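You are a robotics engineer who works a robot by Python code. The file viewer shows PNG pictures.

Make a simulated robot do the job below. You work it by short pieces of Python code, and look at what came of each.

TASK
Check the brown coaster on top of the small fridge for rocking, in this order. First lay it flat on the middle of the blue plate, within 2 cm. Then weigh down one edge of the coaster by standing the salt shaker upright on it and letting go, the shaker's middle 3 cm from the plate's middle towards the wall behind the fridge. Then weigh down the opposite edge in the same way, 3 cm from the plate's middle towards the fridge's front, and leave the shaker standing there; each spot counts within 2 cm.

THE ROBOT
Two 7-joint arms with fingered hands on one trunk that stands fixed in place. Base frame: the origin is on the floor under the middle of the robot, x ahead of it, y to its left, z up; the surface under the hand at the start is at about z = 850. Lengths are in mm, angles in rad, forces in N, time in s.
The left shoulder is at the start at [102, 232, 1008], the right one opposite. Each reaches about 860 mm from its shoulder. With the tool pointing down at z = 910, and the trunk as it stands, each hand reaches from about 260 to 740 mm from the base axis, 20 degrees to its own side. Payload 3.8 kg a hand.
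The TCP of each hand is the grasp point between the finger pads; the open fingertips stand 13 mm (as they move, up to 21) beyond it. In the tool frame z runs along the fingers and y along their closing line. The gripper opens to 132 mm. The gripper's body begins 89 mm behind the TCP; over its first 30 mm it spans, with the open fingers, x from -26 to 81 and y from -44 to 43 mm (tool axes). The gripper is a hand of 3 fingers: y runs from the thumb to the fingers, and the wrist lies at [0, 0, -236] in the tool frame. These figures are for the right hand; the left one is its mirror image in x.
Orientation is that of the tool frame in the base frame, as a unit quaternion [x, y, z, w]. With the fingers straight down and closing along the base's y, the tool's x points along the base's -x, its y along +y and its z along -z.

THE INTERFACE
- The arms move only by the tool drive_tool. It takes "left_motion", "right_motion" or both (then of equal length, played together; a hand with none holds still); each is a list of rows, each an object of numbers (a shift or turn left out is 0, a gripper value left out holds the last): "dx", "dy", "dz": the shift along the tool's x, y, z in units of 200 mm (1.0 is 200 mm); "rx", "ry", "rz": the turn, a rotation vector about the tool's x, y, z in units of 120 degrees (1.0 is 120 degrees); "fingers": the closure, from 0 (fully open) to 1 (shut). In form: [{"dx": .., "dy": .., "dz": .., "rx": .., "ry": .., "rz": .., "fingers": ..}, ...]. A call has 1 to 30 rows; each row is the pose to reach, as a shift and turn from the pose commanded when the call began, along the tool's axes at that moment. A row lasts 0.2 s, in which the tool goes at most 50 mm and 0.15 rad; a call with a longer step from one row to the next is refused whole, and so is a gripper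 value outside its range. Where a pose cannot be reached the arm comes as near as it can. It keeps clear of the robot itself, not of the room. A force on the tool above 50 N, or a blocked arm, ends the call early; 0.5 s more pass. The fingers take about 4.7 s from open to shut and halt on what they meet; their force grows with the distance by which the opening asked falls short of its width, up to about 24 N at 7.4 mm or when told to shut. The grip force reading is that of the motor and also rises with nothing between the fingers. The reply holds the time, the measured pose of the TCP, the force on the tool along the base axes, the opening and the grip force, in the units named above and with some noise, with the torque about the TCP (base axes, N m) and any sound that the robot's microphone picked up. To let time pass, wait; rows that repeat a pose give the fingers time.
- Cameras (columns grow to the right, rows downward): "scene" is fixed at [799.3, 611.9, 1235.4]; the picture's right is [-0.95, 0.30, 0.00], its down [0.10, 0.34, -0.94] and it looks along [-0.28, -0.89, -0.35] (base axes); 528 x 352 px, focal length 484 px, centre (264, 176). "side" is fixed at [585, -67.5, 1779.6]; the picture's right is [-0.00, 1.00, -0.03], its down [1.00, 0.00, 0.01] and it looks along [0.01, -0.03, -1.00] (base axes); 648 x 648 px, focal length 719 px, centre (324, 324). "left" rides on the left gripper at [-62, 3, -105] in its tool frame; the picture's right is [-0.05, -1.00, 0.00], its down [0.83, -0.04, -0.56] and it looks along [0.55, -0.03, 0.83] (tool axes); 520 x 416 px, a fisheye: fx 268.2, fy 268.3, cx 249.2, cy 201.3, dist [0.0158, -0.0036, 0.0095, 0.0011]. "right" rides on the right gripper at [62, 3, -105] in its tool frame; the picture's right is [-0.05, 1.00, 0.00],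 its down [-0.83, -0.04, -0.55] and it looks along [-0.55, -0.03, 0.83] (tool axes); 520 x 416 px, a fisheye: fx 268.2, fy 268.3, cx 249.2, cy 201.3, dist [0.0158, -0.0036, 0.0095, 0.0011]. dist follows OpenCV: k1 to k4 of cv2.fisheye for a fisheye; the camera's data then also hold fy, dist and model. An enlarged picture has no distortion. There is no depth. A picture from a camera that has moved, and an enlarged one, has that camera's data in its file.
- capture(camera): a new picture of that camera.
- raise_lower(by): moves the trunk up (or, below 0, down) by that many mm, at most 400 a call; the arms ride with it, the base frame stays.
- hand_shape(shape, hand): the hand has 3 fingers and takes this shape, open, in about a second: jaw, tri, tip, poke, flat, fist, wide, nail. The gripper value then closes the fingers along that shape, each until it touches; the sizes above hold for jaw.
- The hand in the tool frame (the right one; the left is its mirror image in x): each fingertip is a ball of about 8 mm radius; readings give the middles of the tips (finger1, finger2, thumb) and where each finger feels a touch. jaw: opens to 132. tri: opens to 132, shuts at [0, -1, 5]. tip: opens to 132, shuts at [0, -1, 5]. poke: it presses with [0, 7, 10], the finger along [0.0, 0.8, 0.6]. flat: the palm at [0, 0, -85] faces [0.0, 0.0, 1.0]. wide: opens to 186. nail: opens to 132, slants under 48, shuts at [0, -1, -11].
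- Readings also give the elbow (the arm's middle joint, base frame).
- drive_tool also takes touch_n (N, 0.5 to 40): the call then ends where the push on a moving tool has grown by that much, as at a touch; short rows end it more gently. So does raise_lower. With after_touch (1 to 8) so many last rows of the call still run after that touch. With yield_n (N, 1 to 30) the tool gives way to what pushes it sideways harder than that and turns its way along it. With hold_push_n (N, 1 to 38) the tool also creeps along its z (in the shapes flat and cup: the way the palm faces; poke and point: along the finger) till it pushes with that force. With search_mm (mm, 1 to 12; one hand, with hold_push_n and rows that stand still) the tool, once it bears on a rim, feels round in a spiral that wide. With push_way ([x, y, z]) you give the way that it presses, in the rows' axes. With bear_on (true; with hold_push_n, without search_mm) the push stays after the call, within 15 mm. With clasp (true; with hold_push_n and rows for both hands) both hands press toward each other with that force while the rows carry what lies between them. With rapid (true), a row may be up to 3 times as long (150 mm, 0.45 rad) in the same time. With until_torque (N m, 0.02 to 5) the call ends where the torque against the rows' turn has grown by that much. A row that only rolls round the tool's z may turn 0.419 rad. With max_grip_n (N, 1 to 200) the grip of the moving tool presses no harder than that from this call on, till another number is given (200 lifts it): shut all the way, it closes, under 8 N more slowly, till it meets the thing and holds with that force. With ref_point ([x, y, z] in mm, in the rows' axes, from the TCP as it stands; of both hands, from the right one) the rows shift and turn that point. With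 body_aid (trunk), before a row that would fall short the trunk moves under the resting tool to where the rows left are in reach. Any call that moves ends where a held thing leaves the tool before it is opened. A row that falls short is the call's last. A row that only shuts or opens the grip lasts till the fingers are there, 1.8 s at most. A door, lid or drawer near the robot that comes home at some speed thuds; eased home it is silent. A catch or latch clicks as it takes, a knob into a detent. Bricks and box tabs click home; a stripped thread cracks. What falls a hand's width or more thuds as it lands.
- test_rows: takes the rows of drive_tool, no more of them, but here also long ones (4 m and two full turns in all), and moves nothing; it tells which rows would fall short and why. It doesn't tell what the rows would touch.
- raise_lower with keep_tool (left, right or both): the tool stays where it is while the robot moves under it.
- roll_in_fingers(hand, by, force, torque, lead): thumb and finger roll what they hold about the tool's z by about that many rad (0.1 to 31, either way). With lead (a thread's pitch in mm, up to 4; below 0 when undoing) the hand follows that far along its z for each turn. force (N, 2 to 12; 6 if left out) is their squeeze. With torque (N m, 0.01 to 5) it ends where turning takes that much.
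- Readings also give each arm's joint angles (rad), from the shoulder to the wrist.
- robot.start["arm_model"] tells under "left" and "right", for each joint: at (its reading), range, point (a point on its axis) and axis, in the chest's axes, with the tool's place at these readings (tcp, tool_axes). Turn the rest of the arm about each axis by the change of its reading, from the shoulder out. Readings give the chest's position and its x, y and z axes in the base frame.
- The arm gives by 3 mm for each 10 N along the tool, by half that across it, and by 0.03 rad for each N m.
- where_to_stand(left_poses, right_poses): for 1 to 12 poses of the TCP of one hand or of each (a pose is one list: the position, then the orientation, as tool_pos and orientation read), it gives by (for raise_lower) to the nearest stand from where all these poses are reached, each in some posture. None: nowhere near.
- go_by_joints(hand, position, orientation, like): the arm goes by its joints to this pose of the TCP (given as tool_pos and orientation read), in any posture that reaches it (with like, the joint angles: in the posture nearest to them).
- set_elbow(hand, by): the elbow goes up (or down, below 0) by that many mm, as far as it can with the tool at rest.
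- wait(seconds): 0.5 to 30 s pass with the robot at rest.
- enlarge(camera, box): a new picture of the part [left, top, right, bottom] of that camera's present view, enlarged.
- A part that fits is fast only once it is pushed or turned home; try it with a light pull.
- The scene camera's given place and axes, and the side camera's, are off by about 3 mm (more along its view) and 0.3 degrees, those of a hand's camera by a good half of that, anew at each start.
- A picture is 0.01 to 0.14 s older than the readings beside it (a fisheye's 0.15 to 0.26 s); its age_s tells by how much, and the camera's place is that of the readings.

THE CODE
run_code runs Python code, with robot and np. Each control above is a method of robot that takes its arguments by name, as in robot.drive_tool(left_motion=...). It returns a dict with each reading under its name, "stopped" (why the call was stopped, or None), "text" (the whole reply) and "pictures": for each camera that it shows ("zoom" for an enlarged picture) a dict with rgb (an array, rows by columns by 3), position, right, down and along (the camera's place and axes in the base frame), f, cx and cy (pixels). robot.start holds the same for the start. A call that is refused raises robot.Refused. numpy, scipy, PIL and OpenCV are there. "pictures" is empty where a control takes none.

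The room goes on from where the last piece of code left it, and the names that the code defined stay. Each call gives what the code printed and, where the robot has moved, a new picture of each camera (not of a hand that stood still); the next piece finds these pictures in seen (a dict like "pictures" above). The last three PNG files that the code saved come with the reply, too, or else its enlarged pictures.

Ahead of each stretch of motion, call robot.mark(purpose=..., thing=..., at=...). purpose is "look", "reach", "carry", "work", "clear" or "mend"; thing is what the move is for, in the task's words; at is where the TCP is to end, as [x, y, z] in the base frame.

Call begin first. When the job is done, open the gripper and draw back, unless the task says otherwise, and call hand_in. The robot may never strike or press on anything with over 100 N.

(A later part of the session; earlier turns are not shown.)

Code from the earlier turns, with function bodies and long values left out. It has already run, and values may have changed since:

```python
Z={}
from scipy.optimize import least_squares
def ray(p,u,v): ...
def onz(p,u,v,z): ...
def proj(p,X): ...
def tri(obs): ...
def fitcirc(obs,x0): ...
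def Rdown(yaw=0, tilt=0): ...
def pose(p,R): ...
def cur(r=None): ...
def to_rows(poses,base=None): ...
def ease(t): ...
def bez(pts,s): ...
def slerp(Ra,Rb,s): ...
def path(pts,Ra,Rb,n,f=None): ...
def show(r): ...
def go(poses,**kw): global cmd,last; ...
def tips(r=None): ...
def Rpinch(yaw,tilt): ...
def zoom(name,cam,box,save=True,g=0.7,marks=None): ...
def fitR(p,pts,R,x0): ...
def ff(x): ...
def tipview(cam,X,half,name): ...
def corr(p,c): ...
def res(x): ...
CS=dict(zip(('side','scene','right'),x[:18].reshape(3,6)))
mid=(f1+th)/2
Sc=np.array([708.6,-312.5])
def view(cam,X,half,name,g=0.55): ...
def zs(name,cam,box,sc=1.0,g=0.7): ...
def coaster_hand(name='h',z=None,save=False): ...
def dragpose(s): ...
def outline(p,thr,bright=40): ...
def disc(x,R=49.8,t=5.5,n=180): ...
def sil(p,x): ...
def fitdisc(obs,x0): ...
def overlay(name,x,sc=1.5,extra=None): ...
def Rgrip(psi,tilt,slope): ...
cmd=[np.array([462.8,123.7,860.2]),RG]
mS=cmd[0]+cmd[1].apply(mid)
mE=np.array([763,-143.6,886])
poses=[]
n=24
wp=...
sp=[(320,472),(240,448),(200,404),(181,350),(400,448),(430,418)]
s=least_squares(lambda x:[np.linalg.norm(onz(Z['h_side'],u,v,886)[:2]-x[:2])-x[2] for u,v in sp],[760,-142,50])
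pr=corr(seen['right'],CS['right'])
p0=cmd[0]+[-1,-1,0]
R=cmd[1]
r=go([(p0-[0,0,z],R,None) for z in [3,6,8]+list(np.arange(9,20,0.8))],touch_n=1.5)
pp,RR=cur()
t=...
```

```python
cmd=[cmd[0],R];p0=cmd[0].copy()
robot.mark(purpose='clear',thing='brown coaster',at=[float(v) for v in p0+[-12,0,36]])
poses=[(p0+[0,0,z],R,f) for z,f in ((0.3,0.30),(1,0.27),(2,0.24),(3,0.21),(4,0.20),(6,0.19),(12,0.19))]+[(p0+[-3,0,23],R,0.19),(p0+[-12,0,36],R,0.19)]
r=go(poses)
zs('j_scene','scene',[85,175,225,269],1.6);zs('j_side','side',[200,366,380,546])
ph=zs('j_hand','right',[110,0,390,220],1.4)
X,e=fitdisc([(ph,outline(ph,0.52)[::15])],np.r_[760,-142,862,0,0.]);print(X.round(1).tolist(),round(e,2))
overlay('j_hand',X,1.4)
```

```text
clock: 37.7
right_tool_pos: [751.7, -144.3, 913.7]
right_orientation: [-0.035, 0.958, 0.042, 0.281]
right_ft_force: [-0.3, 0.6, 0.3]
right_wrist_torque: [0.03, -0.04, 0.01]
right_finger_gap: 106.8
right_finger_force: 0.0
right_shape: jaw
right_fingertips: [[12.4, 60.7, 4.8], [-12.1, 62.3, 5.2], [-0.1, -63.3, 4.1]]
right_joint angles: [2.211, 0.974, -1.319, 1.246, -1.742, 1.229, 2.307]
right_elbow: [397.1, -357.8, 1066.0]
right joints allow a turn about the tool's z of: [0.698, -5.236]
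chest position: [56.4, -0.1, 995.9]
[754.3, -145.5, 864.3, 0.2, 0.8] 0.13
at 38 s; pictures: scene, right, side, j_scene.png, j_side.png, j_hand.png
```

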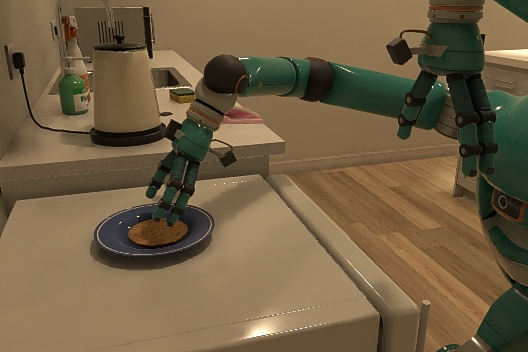

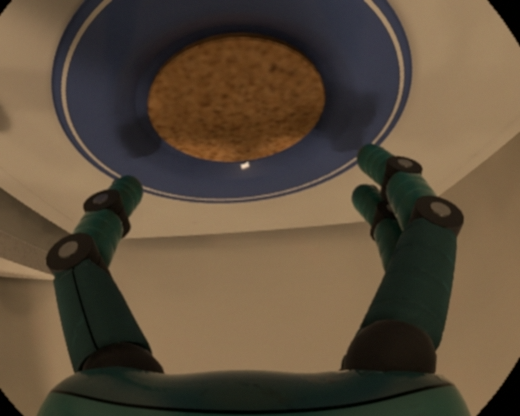

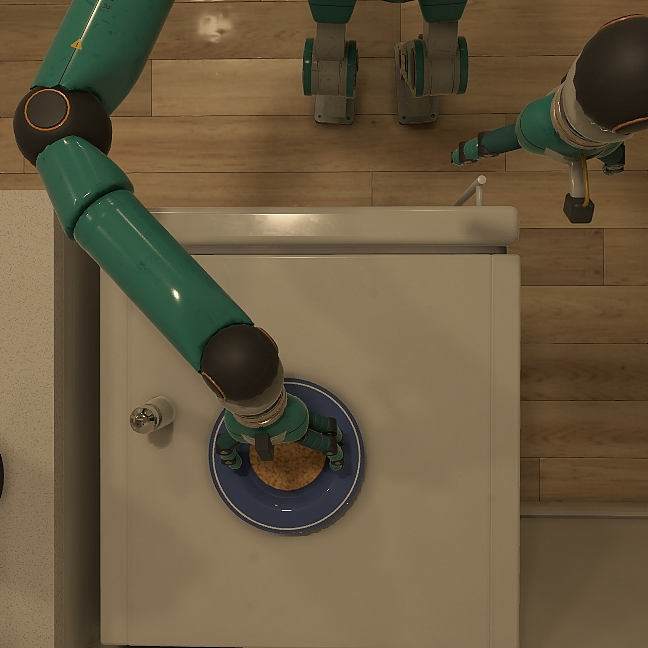

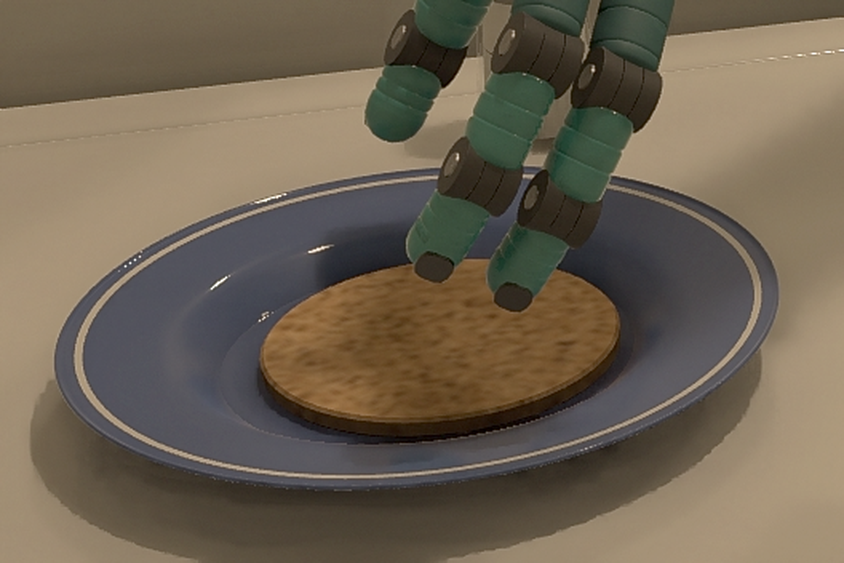

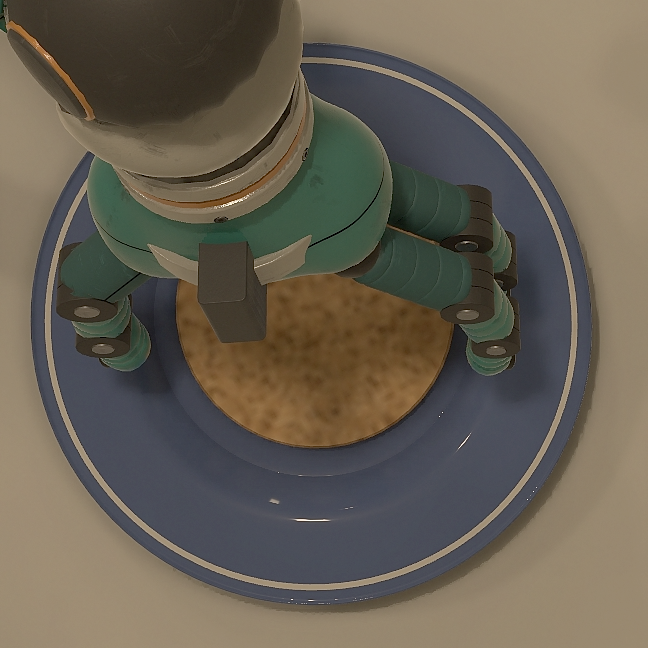

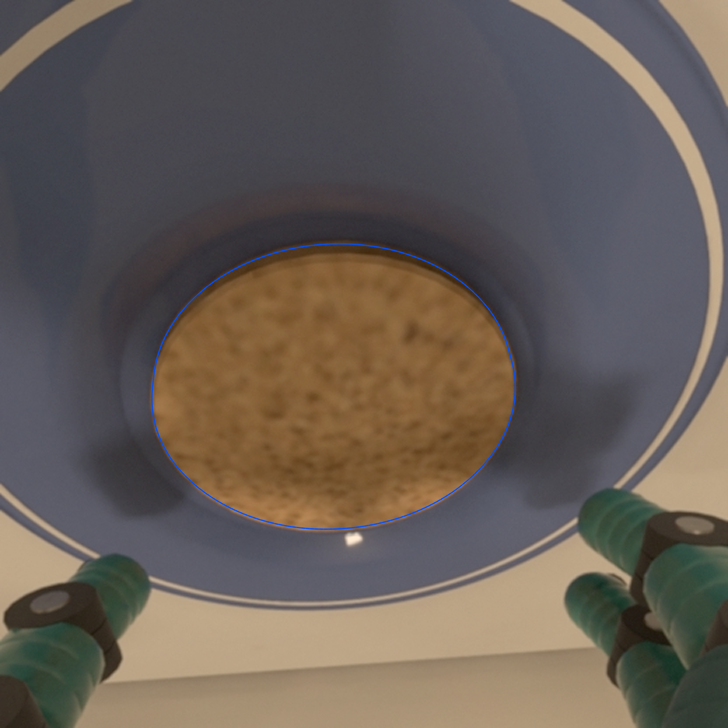

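```python
def circ_at(p,pts,z):
    s=least_squares(lambda x:[np.linalg.norm(onz(p,u,v,z)[:2]-x[:2])-x[2] for u,v in pts],[760,-142,50]);return s.x.round(1)
print('plate',circ_at(Z['j_side'],[(48.5,324),(574.5,324),(312,587),(320,60)],870.9),'coaster',circ_at(Z['j_side'],[(176,315),(316,448),(454,315),(217,408),(414,406)],863))
RS=Rdown(0,42);tm=np.array([0,-0.5,4.7])
gS=np.r_[Sc,850+46]-RS.apply(tm);preS=gS+[-36,0,20]
poses=path([cmd[0],[670,-175,945],[590,-318,945],preS],cmd[1],RS,14,0.42)
dm=1e9
for s in np.linspace(0,1,200):
    p=bez([cmd[0],[670,-175,945],[590,-318,945],preS],s);R=slerp(cmd[1],RS,s)
    for w in (63,47):
        for q in ([0,-w,5],[12,w,5],[-12,w,5],[0,-w-8,-20],[0,-w-8,-45]):
            dm=min(dm,np.linalg.norm((p+R.apply(q))[:2]-Sc)-21-10)
print('clearance',dm)
A=np.r_[791,-145.7,864+46]-RS.apply(tm)
t=robot.test_rows(right_motion=to_rows(poses+[(gS,RS),(gS+[0,0,45],RS),(A+[0,0,30],RS),(A,RS)]))['text'];print(t)
if t.startswith('every') and dm>10:
    robot.mark(purpose='reach',thing='salt shaker',at=[float(v) for v in gS])
    r=go(poses);print(tips().round(1))
    zs('s_hand','right',[130,70,370,290],1.4);zs('s_side','side',[80,330,230,480]);zs('s_scene','scene',[130,126,250,206],1.6)
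```

```text
plate [ 760.9 -145.7   93.1] coaster [ 757.1 -145.1   49.6]
clearance 17.787476850074796
every row is in reach
right fingertips at the last pose, as now bent (base frame): [[782.0, -84.0, 902.0], [800.0, -83.0, 918.0], [791.0, -208.0, 910.0]]
clock: 40.9
right_tool_pos: [670.3, -312.3, 918.0]
right_orientation: [0.001, 0.934, -0.001, 0.357]
right_ft_force: [-0.2, 0.2, -0.4]
right_wrist_torque: [-0.03, -0.01, -0.01]
right_finger_gap: 76.9
right_finger_force: 0.0
right_shape: jaw
right_fingertips: [[11.5, 45.5, 5.2], [-11.4, 46.7, 4.8], [-0.5, -47.6, 4.2]]
right_joint angles: [2.068, 1.545, -1.281, 1.824, -1.885, 1.124, 2.452]
right_elbow: [279.6, -499.1, 1071.9]
right joints allow a turn about the tool's z of: [0.524, -5.411]
chest position: [55.9, -0.2, 997.2]
[[ 665.3 -266.8  906.4]
 [ 682.1 -265.6  922. ]
 [ 673.4 -359.9  915.3]]
at 41 s; pictures: scene, right, side, s_hand.png, s_side.png, s_scene.png
```

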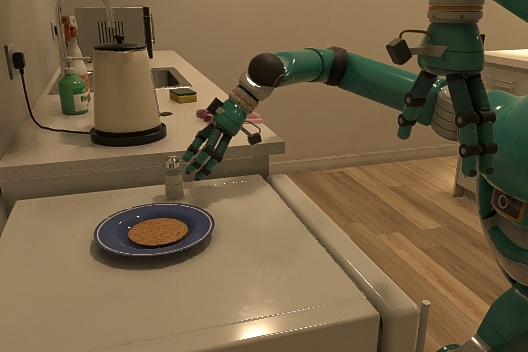

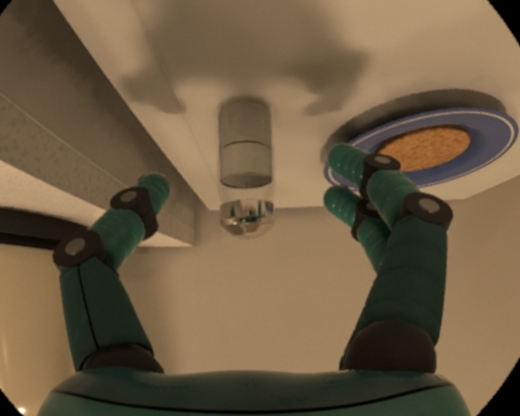

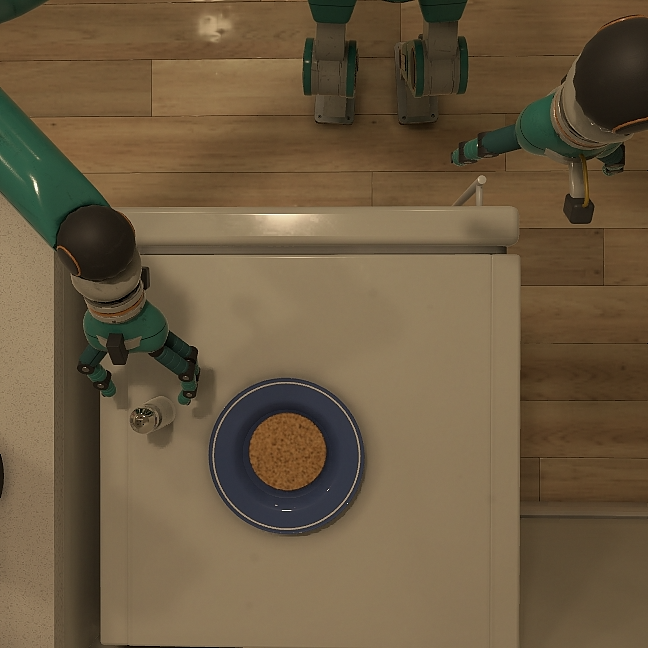

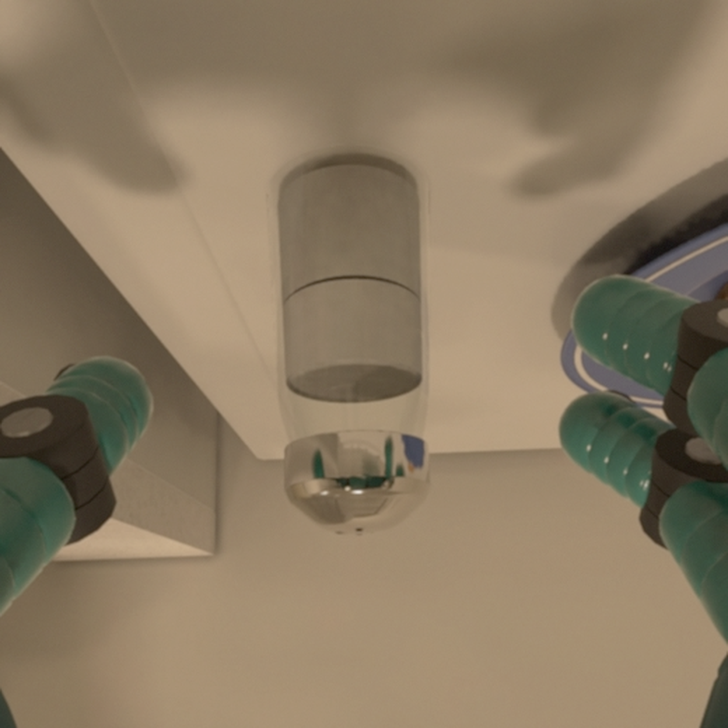

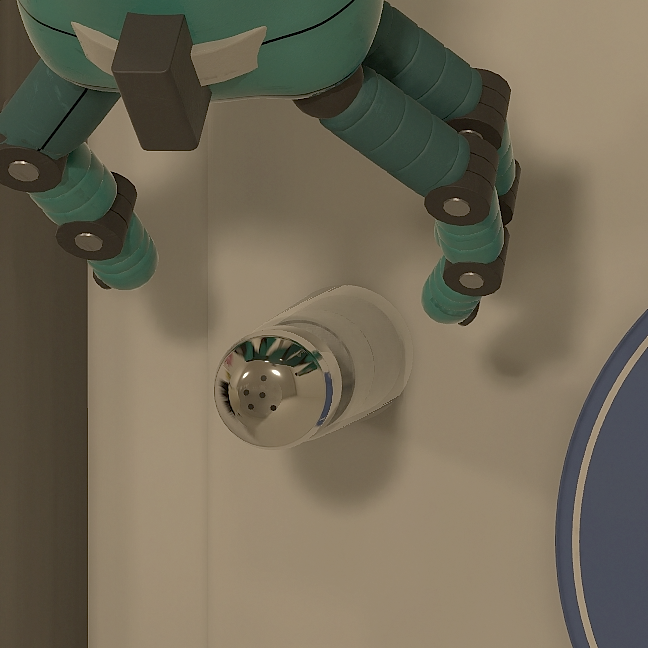

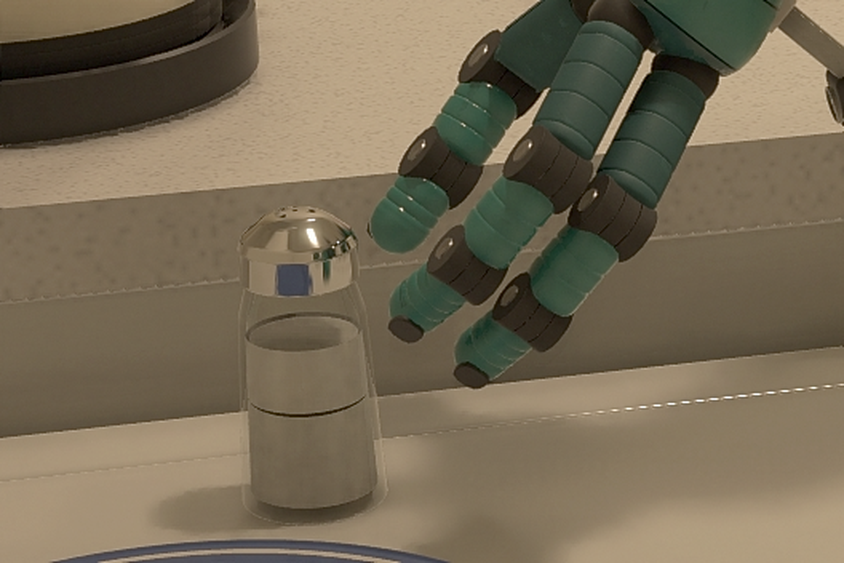

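```python
print('top',tri([(Z['s_side'],262,395),(Z['s_scene'],297/1.6,211/1.6),(Z['s_hand'],358/1.4,531/1.4)]))
T=tips()
print('side tips',proj(Z['s_side'],T).round(0),'obs f2 (448,298) th (129,262)',onz(Z['s_side'],448,298,T[1,2])-T[1],onz(Z['s_side'],129,262,T[2,2])-T[2])
print('hand tips',(proj(Z['s_hand'],T)*1.4).round(0),'axis',(proj(Z['s_hand'],[np.r_[Sc,z] for z in (855,880,905,925)])*1.4).round(0))
print('scene tips',(proj(Z['s_scene'],T)*1.6).round(0),'axis',(proj(Z['s_scene'],[np.r_[Sc,z] for z in (850,880,896,905,925)])*1.6).round(0))
p=zs('p_side','side',[200,366,380,546]);print(circ_at(p,outline(p,0.55)[::20],863))
zs('p_scene','scene',[109,200,205,264],1.6);
```

```text
top (array([ 708.48939801, -313.79214811,  936.78845358]), [np.float64(0.6634722008006136), np.float64(1.9017525843666936), np.float64(1.7270042714861258)])
side tips [[455. 227.]
 [447. 293.]
 [120. 257.]] obs f2 (448,298) th (129,262) [1.45866775 0.35736535 0.        ] [1.43962285 2.51875666 0.        ]
hand tips [[610. 325.]
 [600. 436.]
 [ 98. 412.]] axis [[352. 216.]
 [355. 306.]
 [359. 404.]
 [362. 487.]]
scene tips [[483. 359.]
 [420. 314.]
 [401. 229.]] axis [[317. 504.]
 [310. 407.]
 [307. 355.]
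 [305. 326.]
 [300. 259.]]
[ 756.9 -144.6   49.4]
at 41 s; pictures: p_side.png, p_scene.png
```

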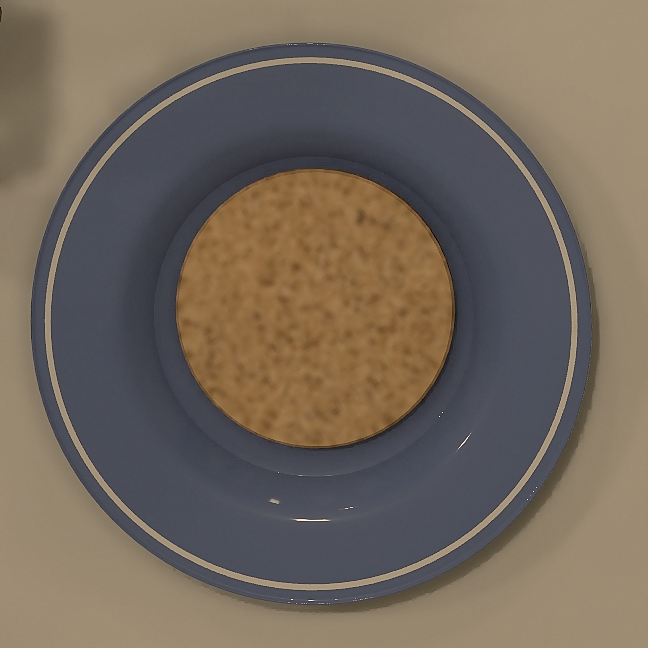

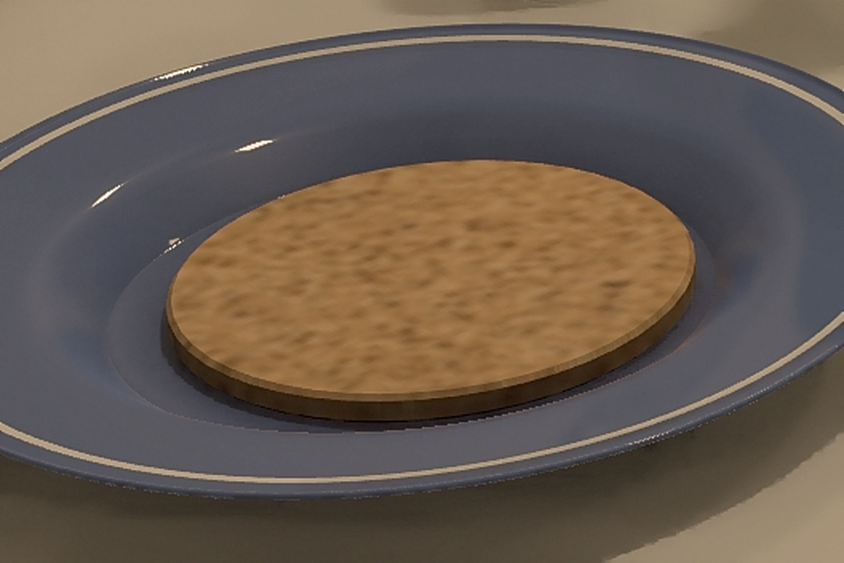

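```python
cmd=[np.array([670.2,-312.3,918.3]),RS]
Sc=np.array([707.7,-313.7])
gS=np.r_[Sc,850+44]-RS.apply(tm)
robot.mark(purpose='reach',thing='salt shaker',at=[float(v) for v in gS])
poses=path([cmd[0],gS],RS,RS,5,0.58)+[(gS,RS,1.0),(gS,RS,1.0)]
r=go(poses,max_grip_n=10);print(tips().round(1))
zs('t_hand','right',[130,70,370,290],1.4);zs('t_side','side',[80,330,230,480]);zs('t_scene','scene',[130,126,250,206],1.6);
```

```text
clock: 44.0
right_tool_pos: [704.4, -312.8, 898.9]
right_orientation: [0.001, 0.934, -0.002, 0.357]
right_ft_force: [0.1, -0.6, 0.0]
right_mean force: [0.17, 0.08, 0.07]
right_wrist_torque: [0.02, 0.04, -0.01]
right_finger_gap: 31.3
right_finger_force: 9.7
right_shape: jaw
right_fingertips: [[12.3, 24.4, 5.0], [-12.9, 22.5, 4.5], [-0.3, -24.5, 4.1]]
right_touch: [[10.9, 18.2, 7.1], [-10.1, 18.2, 4.7], [0.9, -18.2, 5.1]]
right_joint angles: [2.075, 1.468, -1.349, 1.693, -1.895, 1.052, 2.414]
right_elbow: [299.0, -481.3, 1065.2]
right joints allow a turn about the tool's z of: [0.524, -5.411]
chest position: [57.1, 0.0, 995.3]
[[ 698.7 -288.4  886.9]
 [ 717.1 -290.3  904.1]
 [ 707.3 -337.3  896.1]]
at 44 s; pictures: scene, right, side, t_hand.png, t_side.png, t_scene.png
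```

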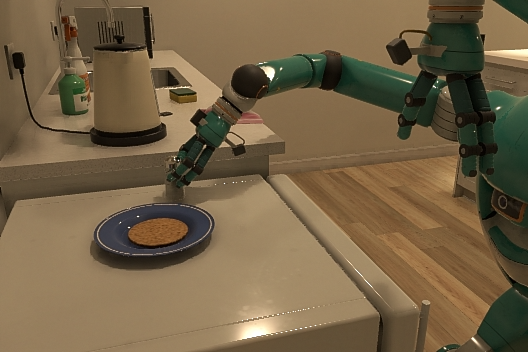

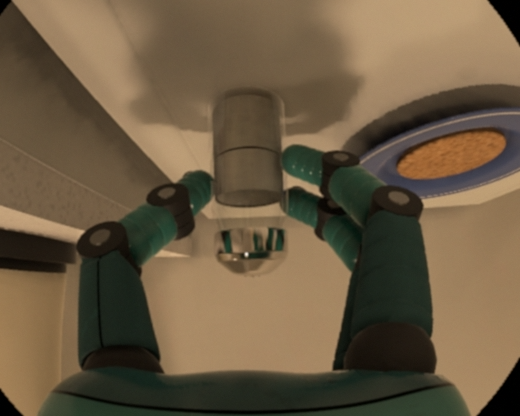

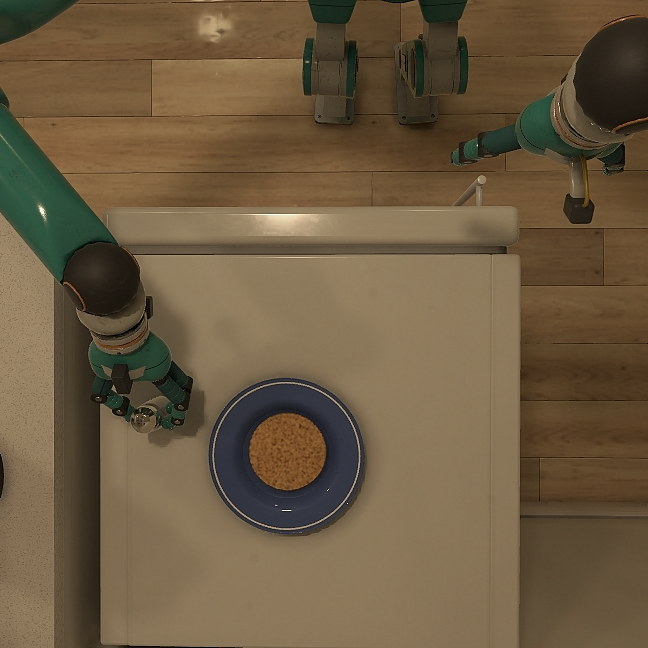

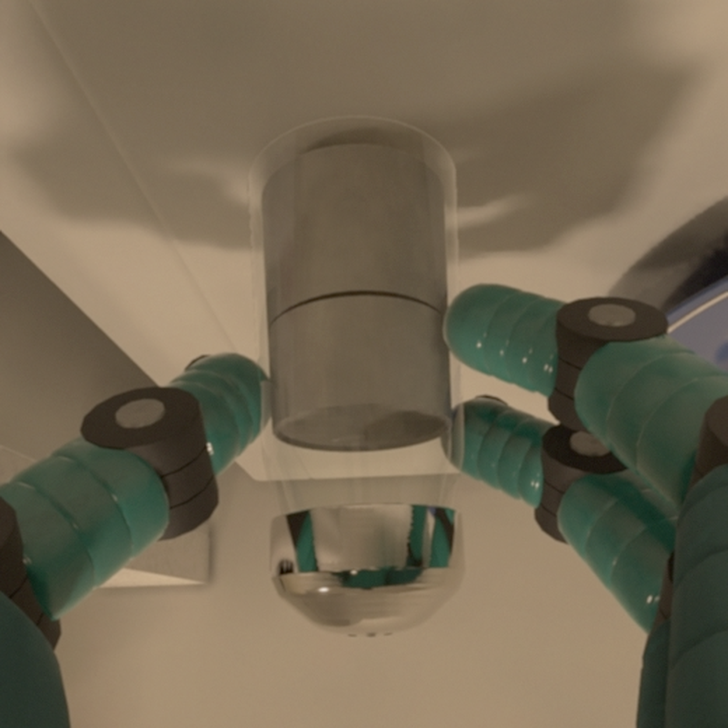

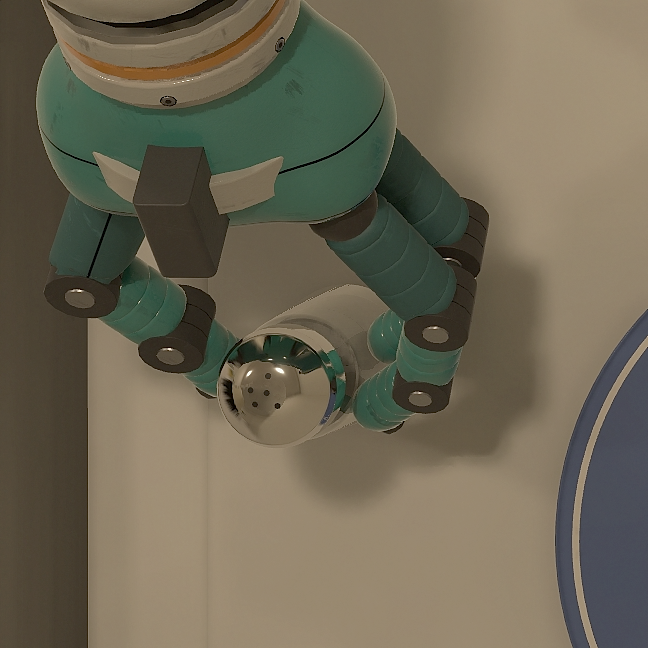

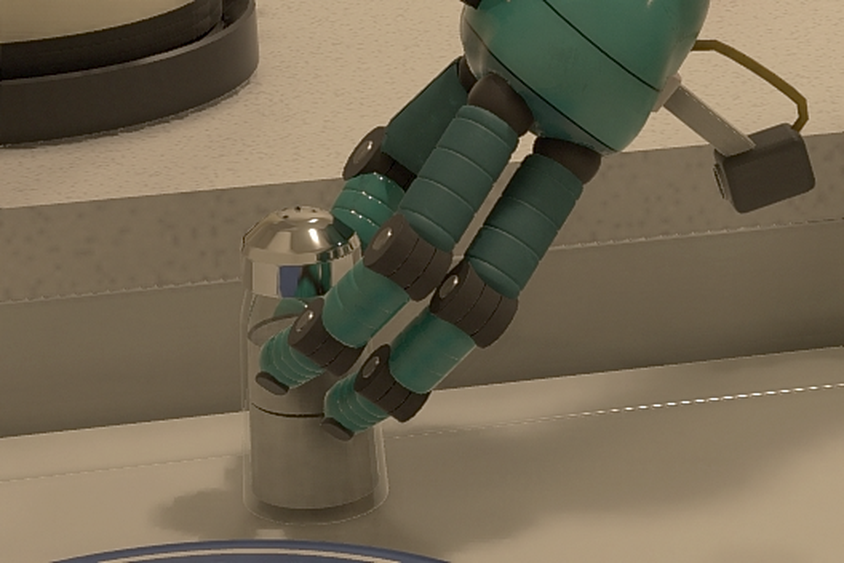

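```python
Pc=np.array([760.9,-145.7]);S0=np.array([708.2,-312.0])
g0=cmd[0].copy()
gA=g0+np.r_[Pc+[30,0]-S0,13];gB=g0+np.r_[Pc+[-30,0]-S0,13]
robot.mark(purpose='carry',thing='salt shaker',at=[float(v) for v in gA])
r=go(path([g0,g0+[0,0,58],gA+[-8,-16,42],gA+[0,0,7]],RS,RS,16))
if not r['stopped'] and r['right_finger_gap']>25:
    r=go([(gA+[0,0,z],RS,None) for z in [5]+list(np.arange(3.5,-6,-0.8))],touch_n=2)
zs('u_hand','right',[130,70,370,290],1.4);zs('u_side','side',[200,366,380,546]);zs('u_scene','scene',[80,160,224,256],1.6);
```

```text
clock: 47.7
right_tool_pos: [787.0, -146.2, 919.3]
right_orientation: [0.001, 0.934, -0.002, 0.357]
right_ft_force: [-0.3, 0.6, -1.2]
right_wrist_torque: [-0.02, -0.03, 0.0]
right_finger_gap: 31.6
right_finger_force: 9.9
right_shape: jaw
right_fingertips: [[12.3, 24.4, 5.0], [-12.9, 22.5, 4.5], [-0.3, -24.5, 4.1]]
right_touch: [[9.8, 18.4, 7.0], [-9.5, 18.3, 3.8], [-0.4, -18.2, 3.5]]
right_joint angles: [2.204, 0.923, -1.346, 1.234, -1.97, 1.176, 2.468]
right_elbow: [403.3, -340.2, 1060.8]
right joints allow a turn about the tool's z of: [0.524, -5.411]
chest position: [55.5, -0.3, 997.0]
clock: 50.2
right_tool_pos: [786.7, -147.5, 910.2]
right_orientation: [0.001, 0.934, -0.002, 0.357]
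right_ft_force: [0.0, -0.2, -0.2]
right_wrist_torque: [0.02, 0.0, -0.02]
right_finger_gap: 30.6
right_finger_force: 10.0
right_shape: jaw
right_fingertips: [[11.8, 23.2, 4.6], [-12.9, 22.5, 4.5], [0.1, -24.7, 3.8]]
right_touch: [[9.9, 17.1, 6.2], [-10.0, 16.9, 4.9], [-0.3, -17.5, 4.9]]
right_joint angles: [2.19, 0.923, -1.347, 1.241, -1.983, 1.168, 2.478]
right_elbow: [405.3, -341.9, 1058.0]
right joints allow a turn about the tool's z of: [0.524, -5.411]
chest position: [55.4, -0.3, 997.0]
stopped in row 10 (right hand): the force on the tool changed by as much as was asked; the commanded pose now lies on the row's line, as far along as the tool got
at 50 s; pictures: scene, right, side, u_hand.png, u_side.png, u_scene.png
```

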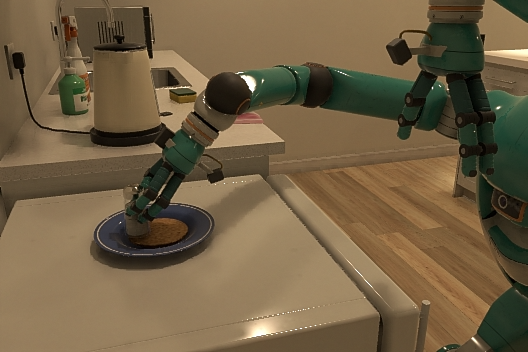

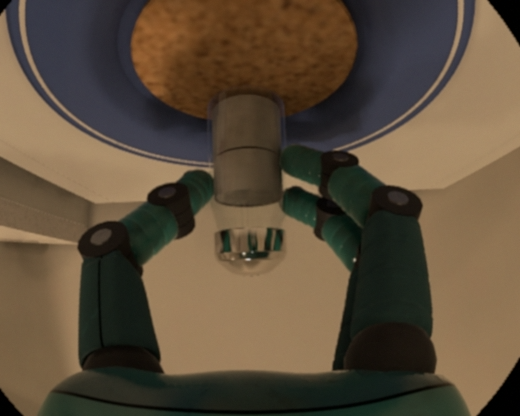

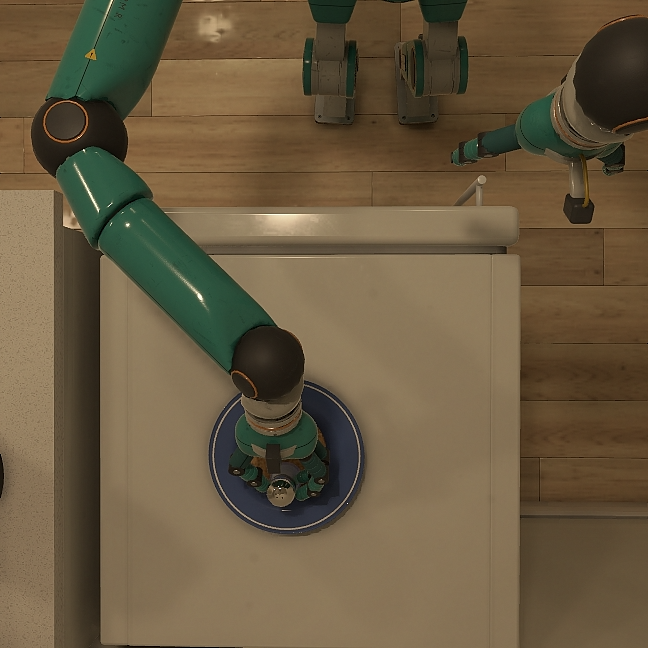

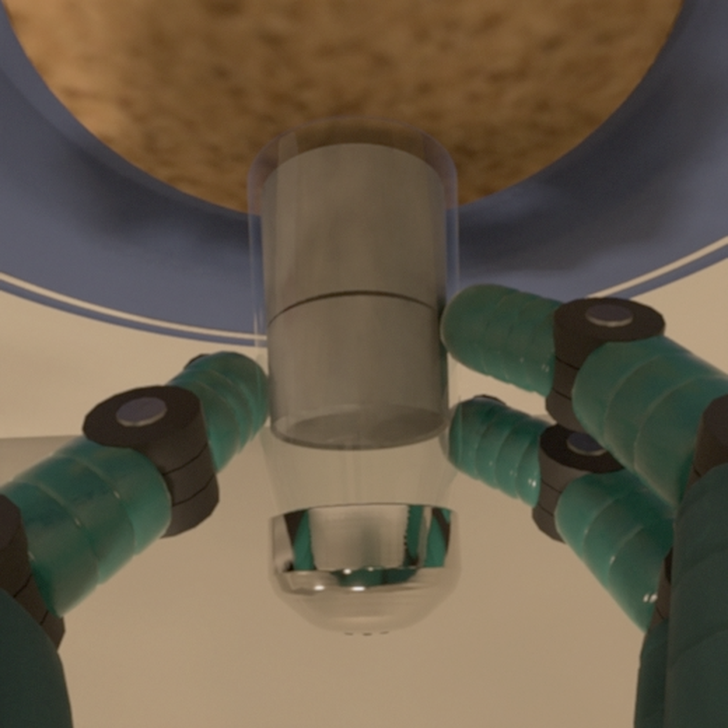

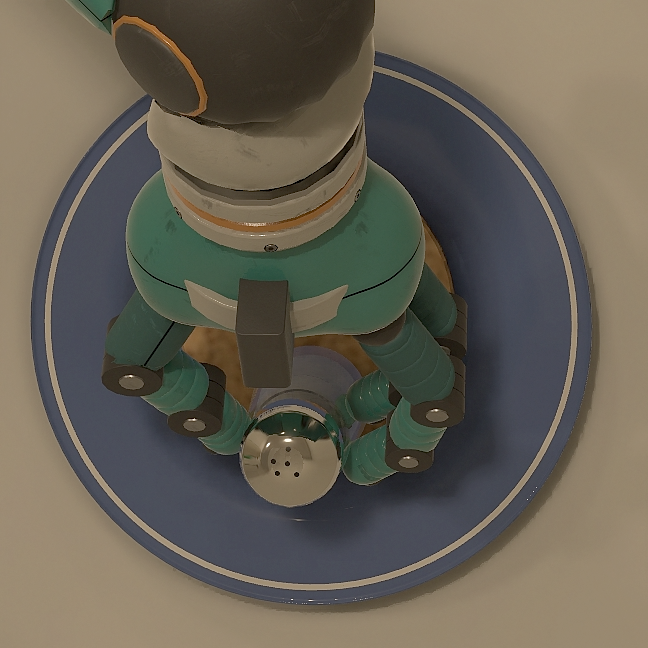

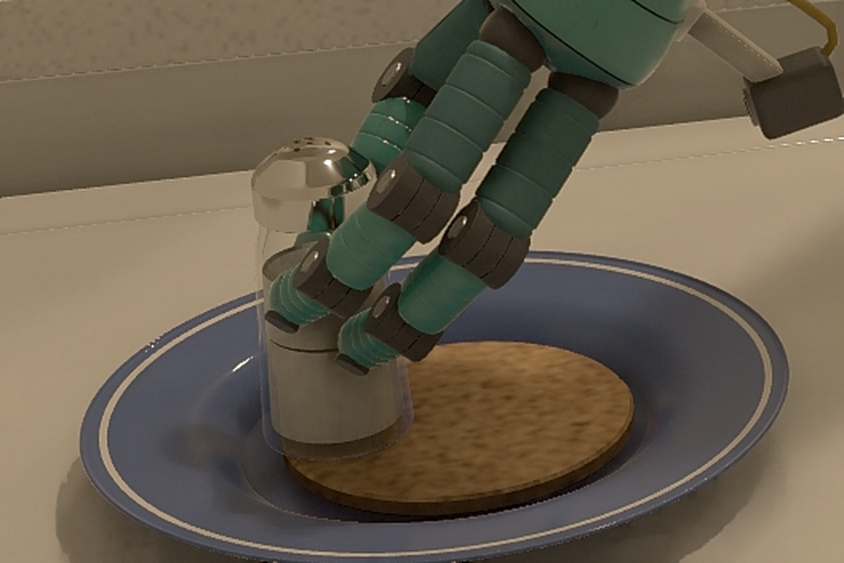

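```python
cmd=[cmd[0],RS];gA=cmd[0].copy()
robot.mark(purpose='clear',thing='salt shaker',at=[float(v) for v in gA])
r=go([(gA,RS,0.38)]*2)
last=robot.wait(seconds=2.5);show(last)
zs('v_hand','right',[110,0,390,290],1.4);zs('v_side','side',[200,366,380,546]);zs('v_scene','scene',[80,160,224,256],1.6);
```

```text
clock: 51.9
right_tool_pos: [786.7, -147.5, 910.1]
right_orientation: [0.001, 0.934, -0.002, 0.357]
right_ft_force: [0.3, 0.1, 0.6]
right_mean force: [-0.09, 0.06, 0.21]
right_wrist_torque: [-0.01, -0.01, 0.01]
right_finger_gap: 81.1
right_finger_force: 0.1
right_shape: jaw
right_fingertips: [[11.9, 49.0, 5.4], [-13.0, 48.2, 6.0], [0.4, -49.9, 3.8]]
right_joint angles: [2.19, 0.923, -1.347, 1.241, -1.983, 1.166, 2.478]
right_elbow: [405.3, -341.9, 1058.0]
right joints allow a turn about the tool's z of: [0.524, -5.411]
chest position: [55.4, -0.3, 997.0]
clock: 54.4
right_tool_pos: [786.7, -147.4, 910.1]
right_orientation: [0.001, 0.934, -0.002, 0.357]
right_ft_force: [0.6, 0.2, -0.5]
right_mean force: [-0.29, -0.05, -0.02]
right_wrist_torque: [-0.03, 0.03, 0.02]
right_finger_gap: 81.9
right_finger_force: 0.2
right_shape: jaw
right_fingertips: [[11.9, 49.0, 5.4], [-13.0, 48.2, 6.0], [0.4, -49.9, 3.8]]
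right_joint angles: [2.19, 0.923, -1.347, 1.241, -1.983, 1.166, 2.478]
right_elbow: [405.3, -341.9, 1058.0]
chest position: [55.4, -0.3, 997.0]
at 54 s; pictures: scene, right, side, v_hand.png, v_side.png, v_scene.png
```

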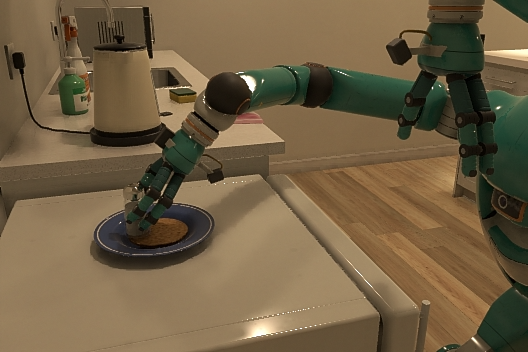

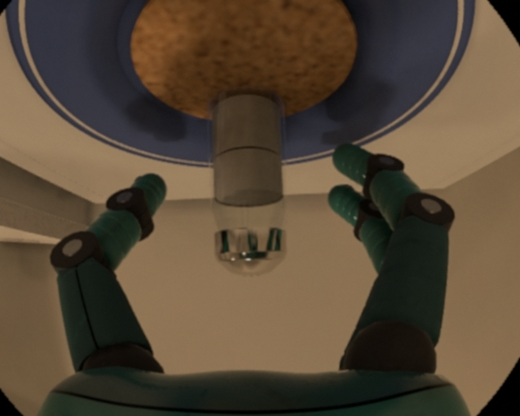

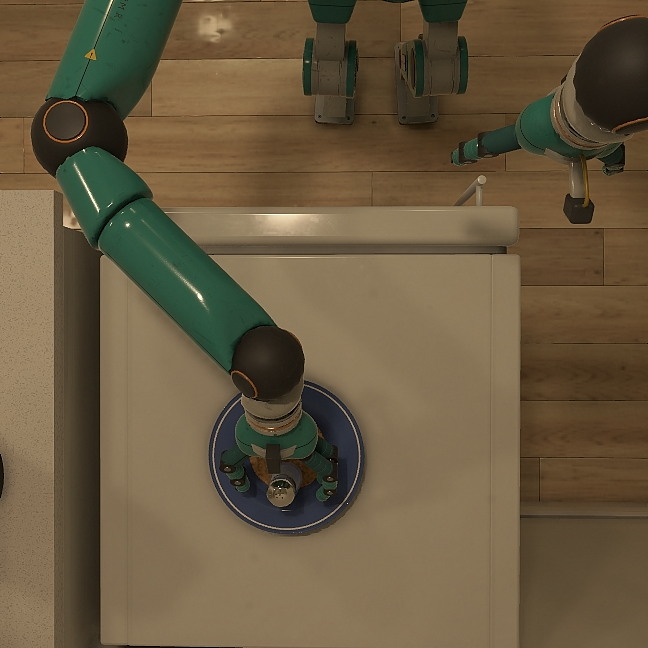

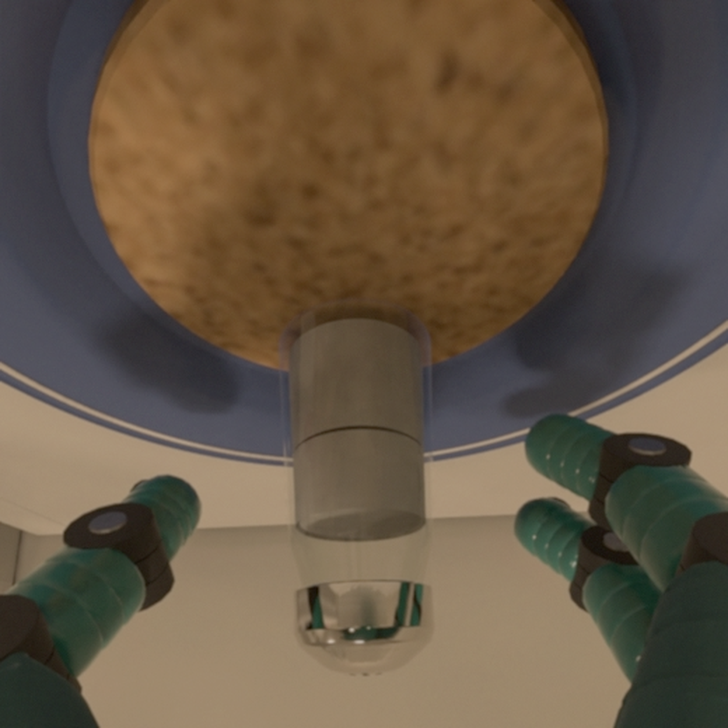

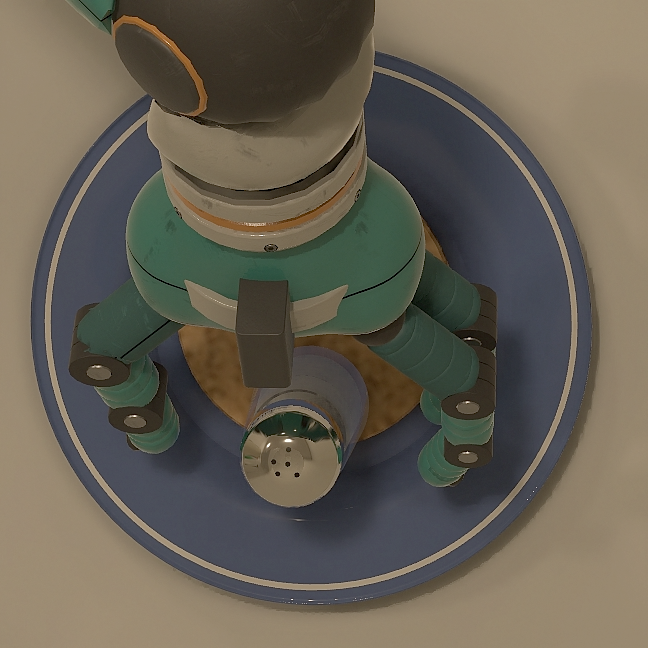

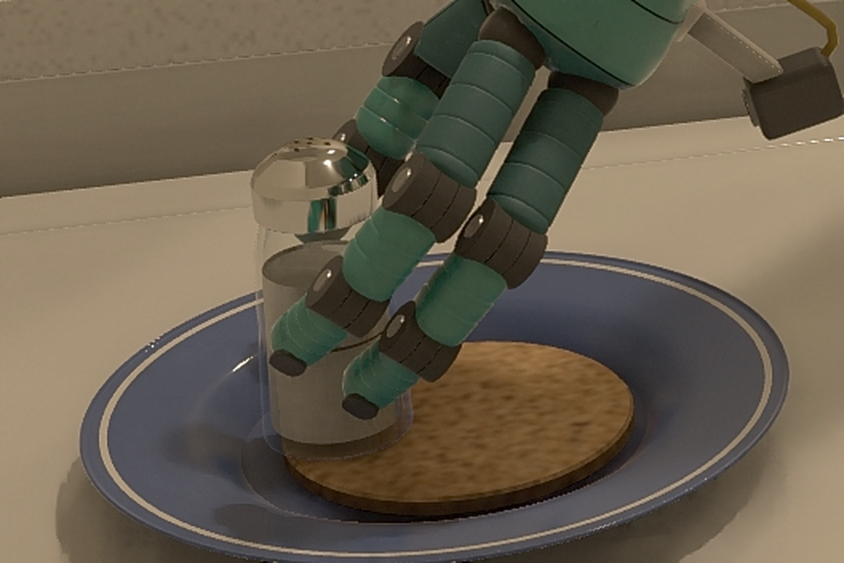

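```python
top,e=tri([(Z['v_side'],287.5,464),(Z['v_scene'],309/1.6,143/1.6)]);print(top.round(1),e,'offset from plate',(top[:2]-Pc).round(1))
if np.linalg.norm(top[:2]-Pc-[30,0])<8:
    gB=gA+np.r_[Pc+[-30,0]-top[:2],0]
    robot.mark(purpose='reach',thing='salt shaker',at=[float(v) for v in gA])
    r=go([(gA,RS,1.0)]*2,max_grip_n=10)
    if 25<r['right_finger_gap']<40 and r['right_finger_force']>6:
        robot.mark(purpose='carry',thing='salt shaker',at=[float(v) for v in gB])
        r=go(path([gA,gA+[0,0,24],gB+[0,0,24],gB+[0,0,5]],RS,RS,9))
        if not r['stopped']:
            r=go([(gB+[0,0,z],RS,None) for z in np.arange(3.5,-5,-0.8)],touch_n=2)
    zs('w_hand','right',[110,0,390,290],1.4);zs('w_side','side',[200,366,380,546]);zs('w_scene','scene',[80,160,224,256],1.6);
```

```text
[ 791.  -146.2  951.2] [np.float64(0.22558113227283802), np.float64(0.2255811322730355)] offset from plate [30.1 -0.5]
clock: 57.3
right_tool_pos: [786.8, -147.6, 910.1]
right_orientation: [0.001, 0.934, -0.002, 0.357]
right_ft_force: [-0.4, -0.5, 0.5]
right_mean force: [0.01, 0.03, 0.04]
right_wrist_torque: [0.01, -0.02, 0.0]
right_finger_gap: 31.6
right_finger_force: 8.3
right_shape: jaw
right_fingertips: [[12.5, 21.5, 4.9], [-11.5, 22.2, 4.6], [-0.6, -25.5, 4.1]]
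right_touch: [[10.3, 17.0, 7.2], [-9.8, 16.7, 4.1], [0.6, -19.1, 3.5]]
right_joint angles: [2.19, 0.923, -1.347, 1.241, -1.981, 1.166, 2.478]
right_elbow: [405.3, -341.9, 1058.0]
right joints allow a turn about the tool's z of: [0.524, -5.411]
chest position: [55.5, -0.3, 997.0]
clock: 59.5
right_tool_pos: [726.4, -145.9, 914.7]
right_orientation: [0.001, 0.934, -0.002, 0.357]
right_ft_force: [-0.7, 0.5, 0.1]
right_wrist_torque: [0.02, -0.01, -0.03]
right_finger_gap: 31.0
right_finger_force: 10.1
right_shape: jaw
right_fingertips: [[12.5, 21.5, 4.9], [-11.5, 22.2, 4.6], [-0.6, -25.5, 4.1]]
right_touch: [[10.4, 17.3, 6.7], [-10.3, 15.7, 3.8], [0.1, -18.6, 3.5]]
right_joint angles: [2.185, 1.058, -1.326, 1.566, -2.021, 1.267, 2.655]
right_elbow: [383.3, -380.4, 1064.0]
right joints allow a turn about the tool's z of: [0.349, -5.76]
chest position: [55.5, -0.3, 997.0]
clock: 61.7
right_tool_pos: [725.7, -147.3, 910.6]
right_orientation: [0.001, 0.934, -0.002, 0.357]
right_ft_force: [-0.5, 0.0, 1.2]
right_wrist_torque: [-0.03, -0.02, -0.01]
right_finger_gap: 31.4
right_finger_force: 9.9
right_shape: jaw
right_fingertips: [[12.5, 21.5, 4.9], [-11.5, 22.2, 4.6], [-0.6, -25.5, 4.1]]
right_touch: [[10.9, 16.8, 7.2], [-9.8, 16.2, 4.7], [0.3, -19.4, 4.0]]
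right_joint angles: [2.175, 1.058, -1.326, 1.571, -2.028, 1.262, 2.662]
right_elbow: [388.3, -377.4, 1063.5]
right joints allow a turn about the tool's z of: [0.349, -5.76]
chest position: [55.4, -0.3, 997.0]
stopped in row 9 (right hand): the force on the tool changed by as much as was asked; the commanded pose now lies on the row's line, as far along as the tool got
at 62 s; pictures: scene, right, side, w_hand.png, w_side.png, w_scene.png
```

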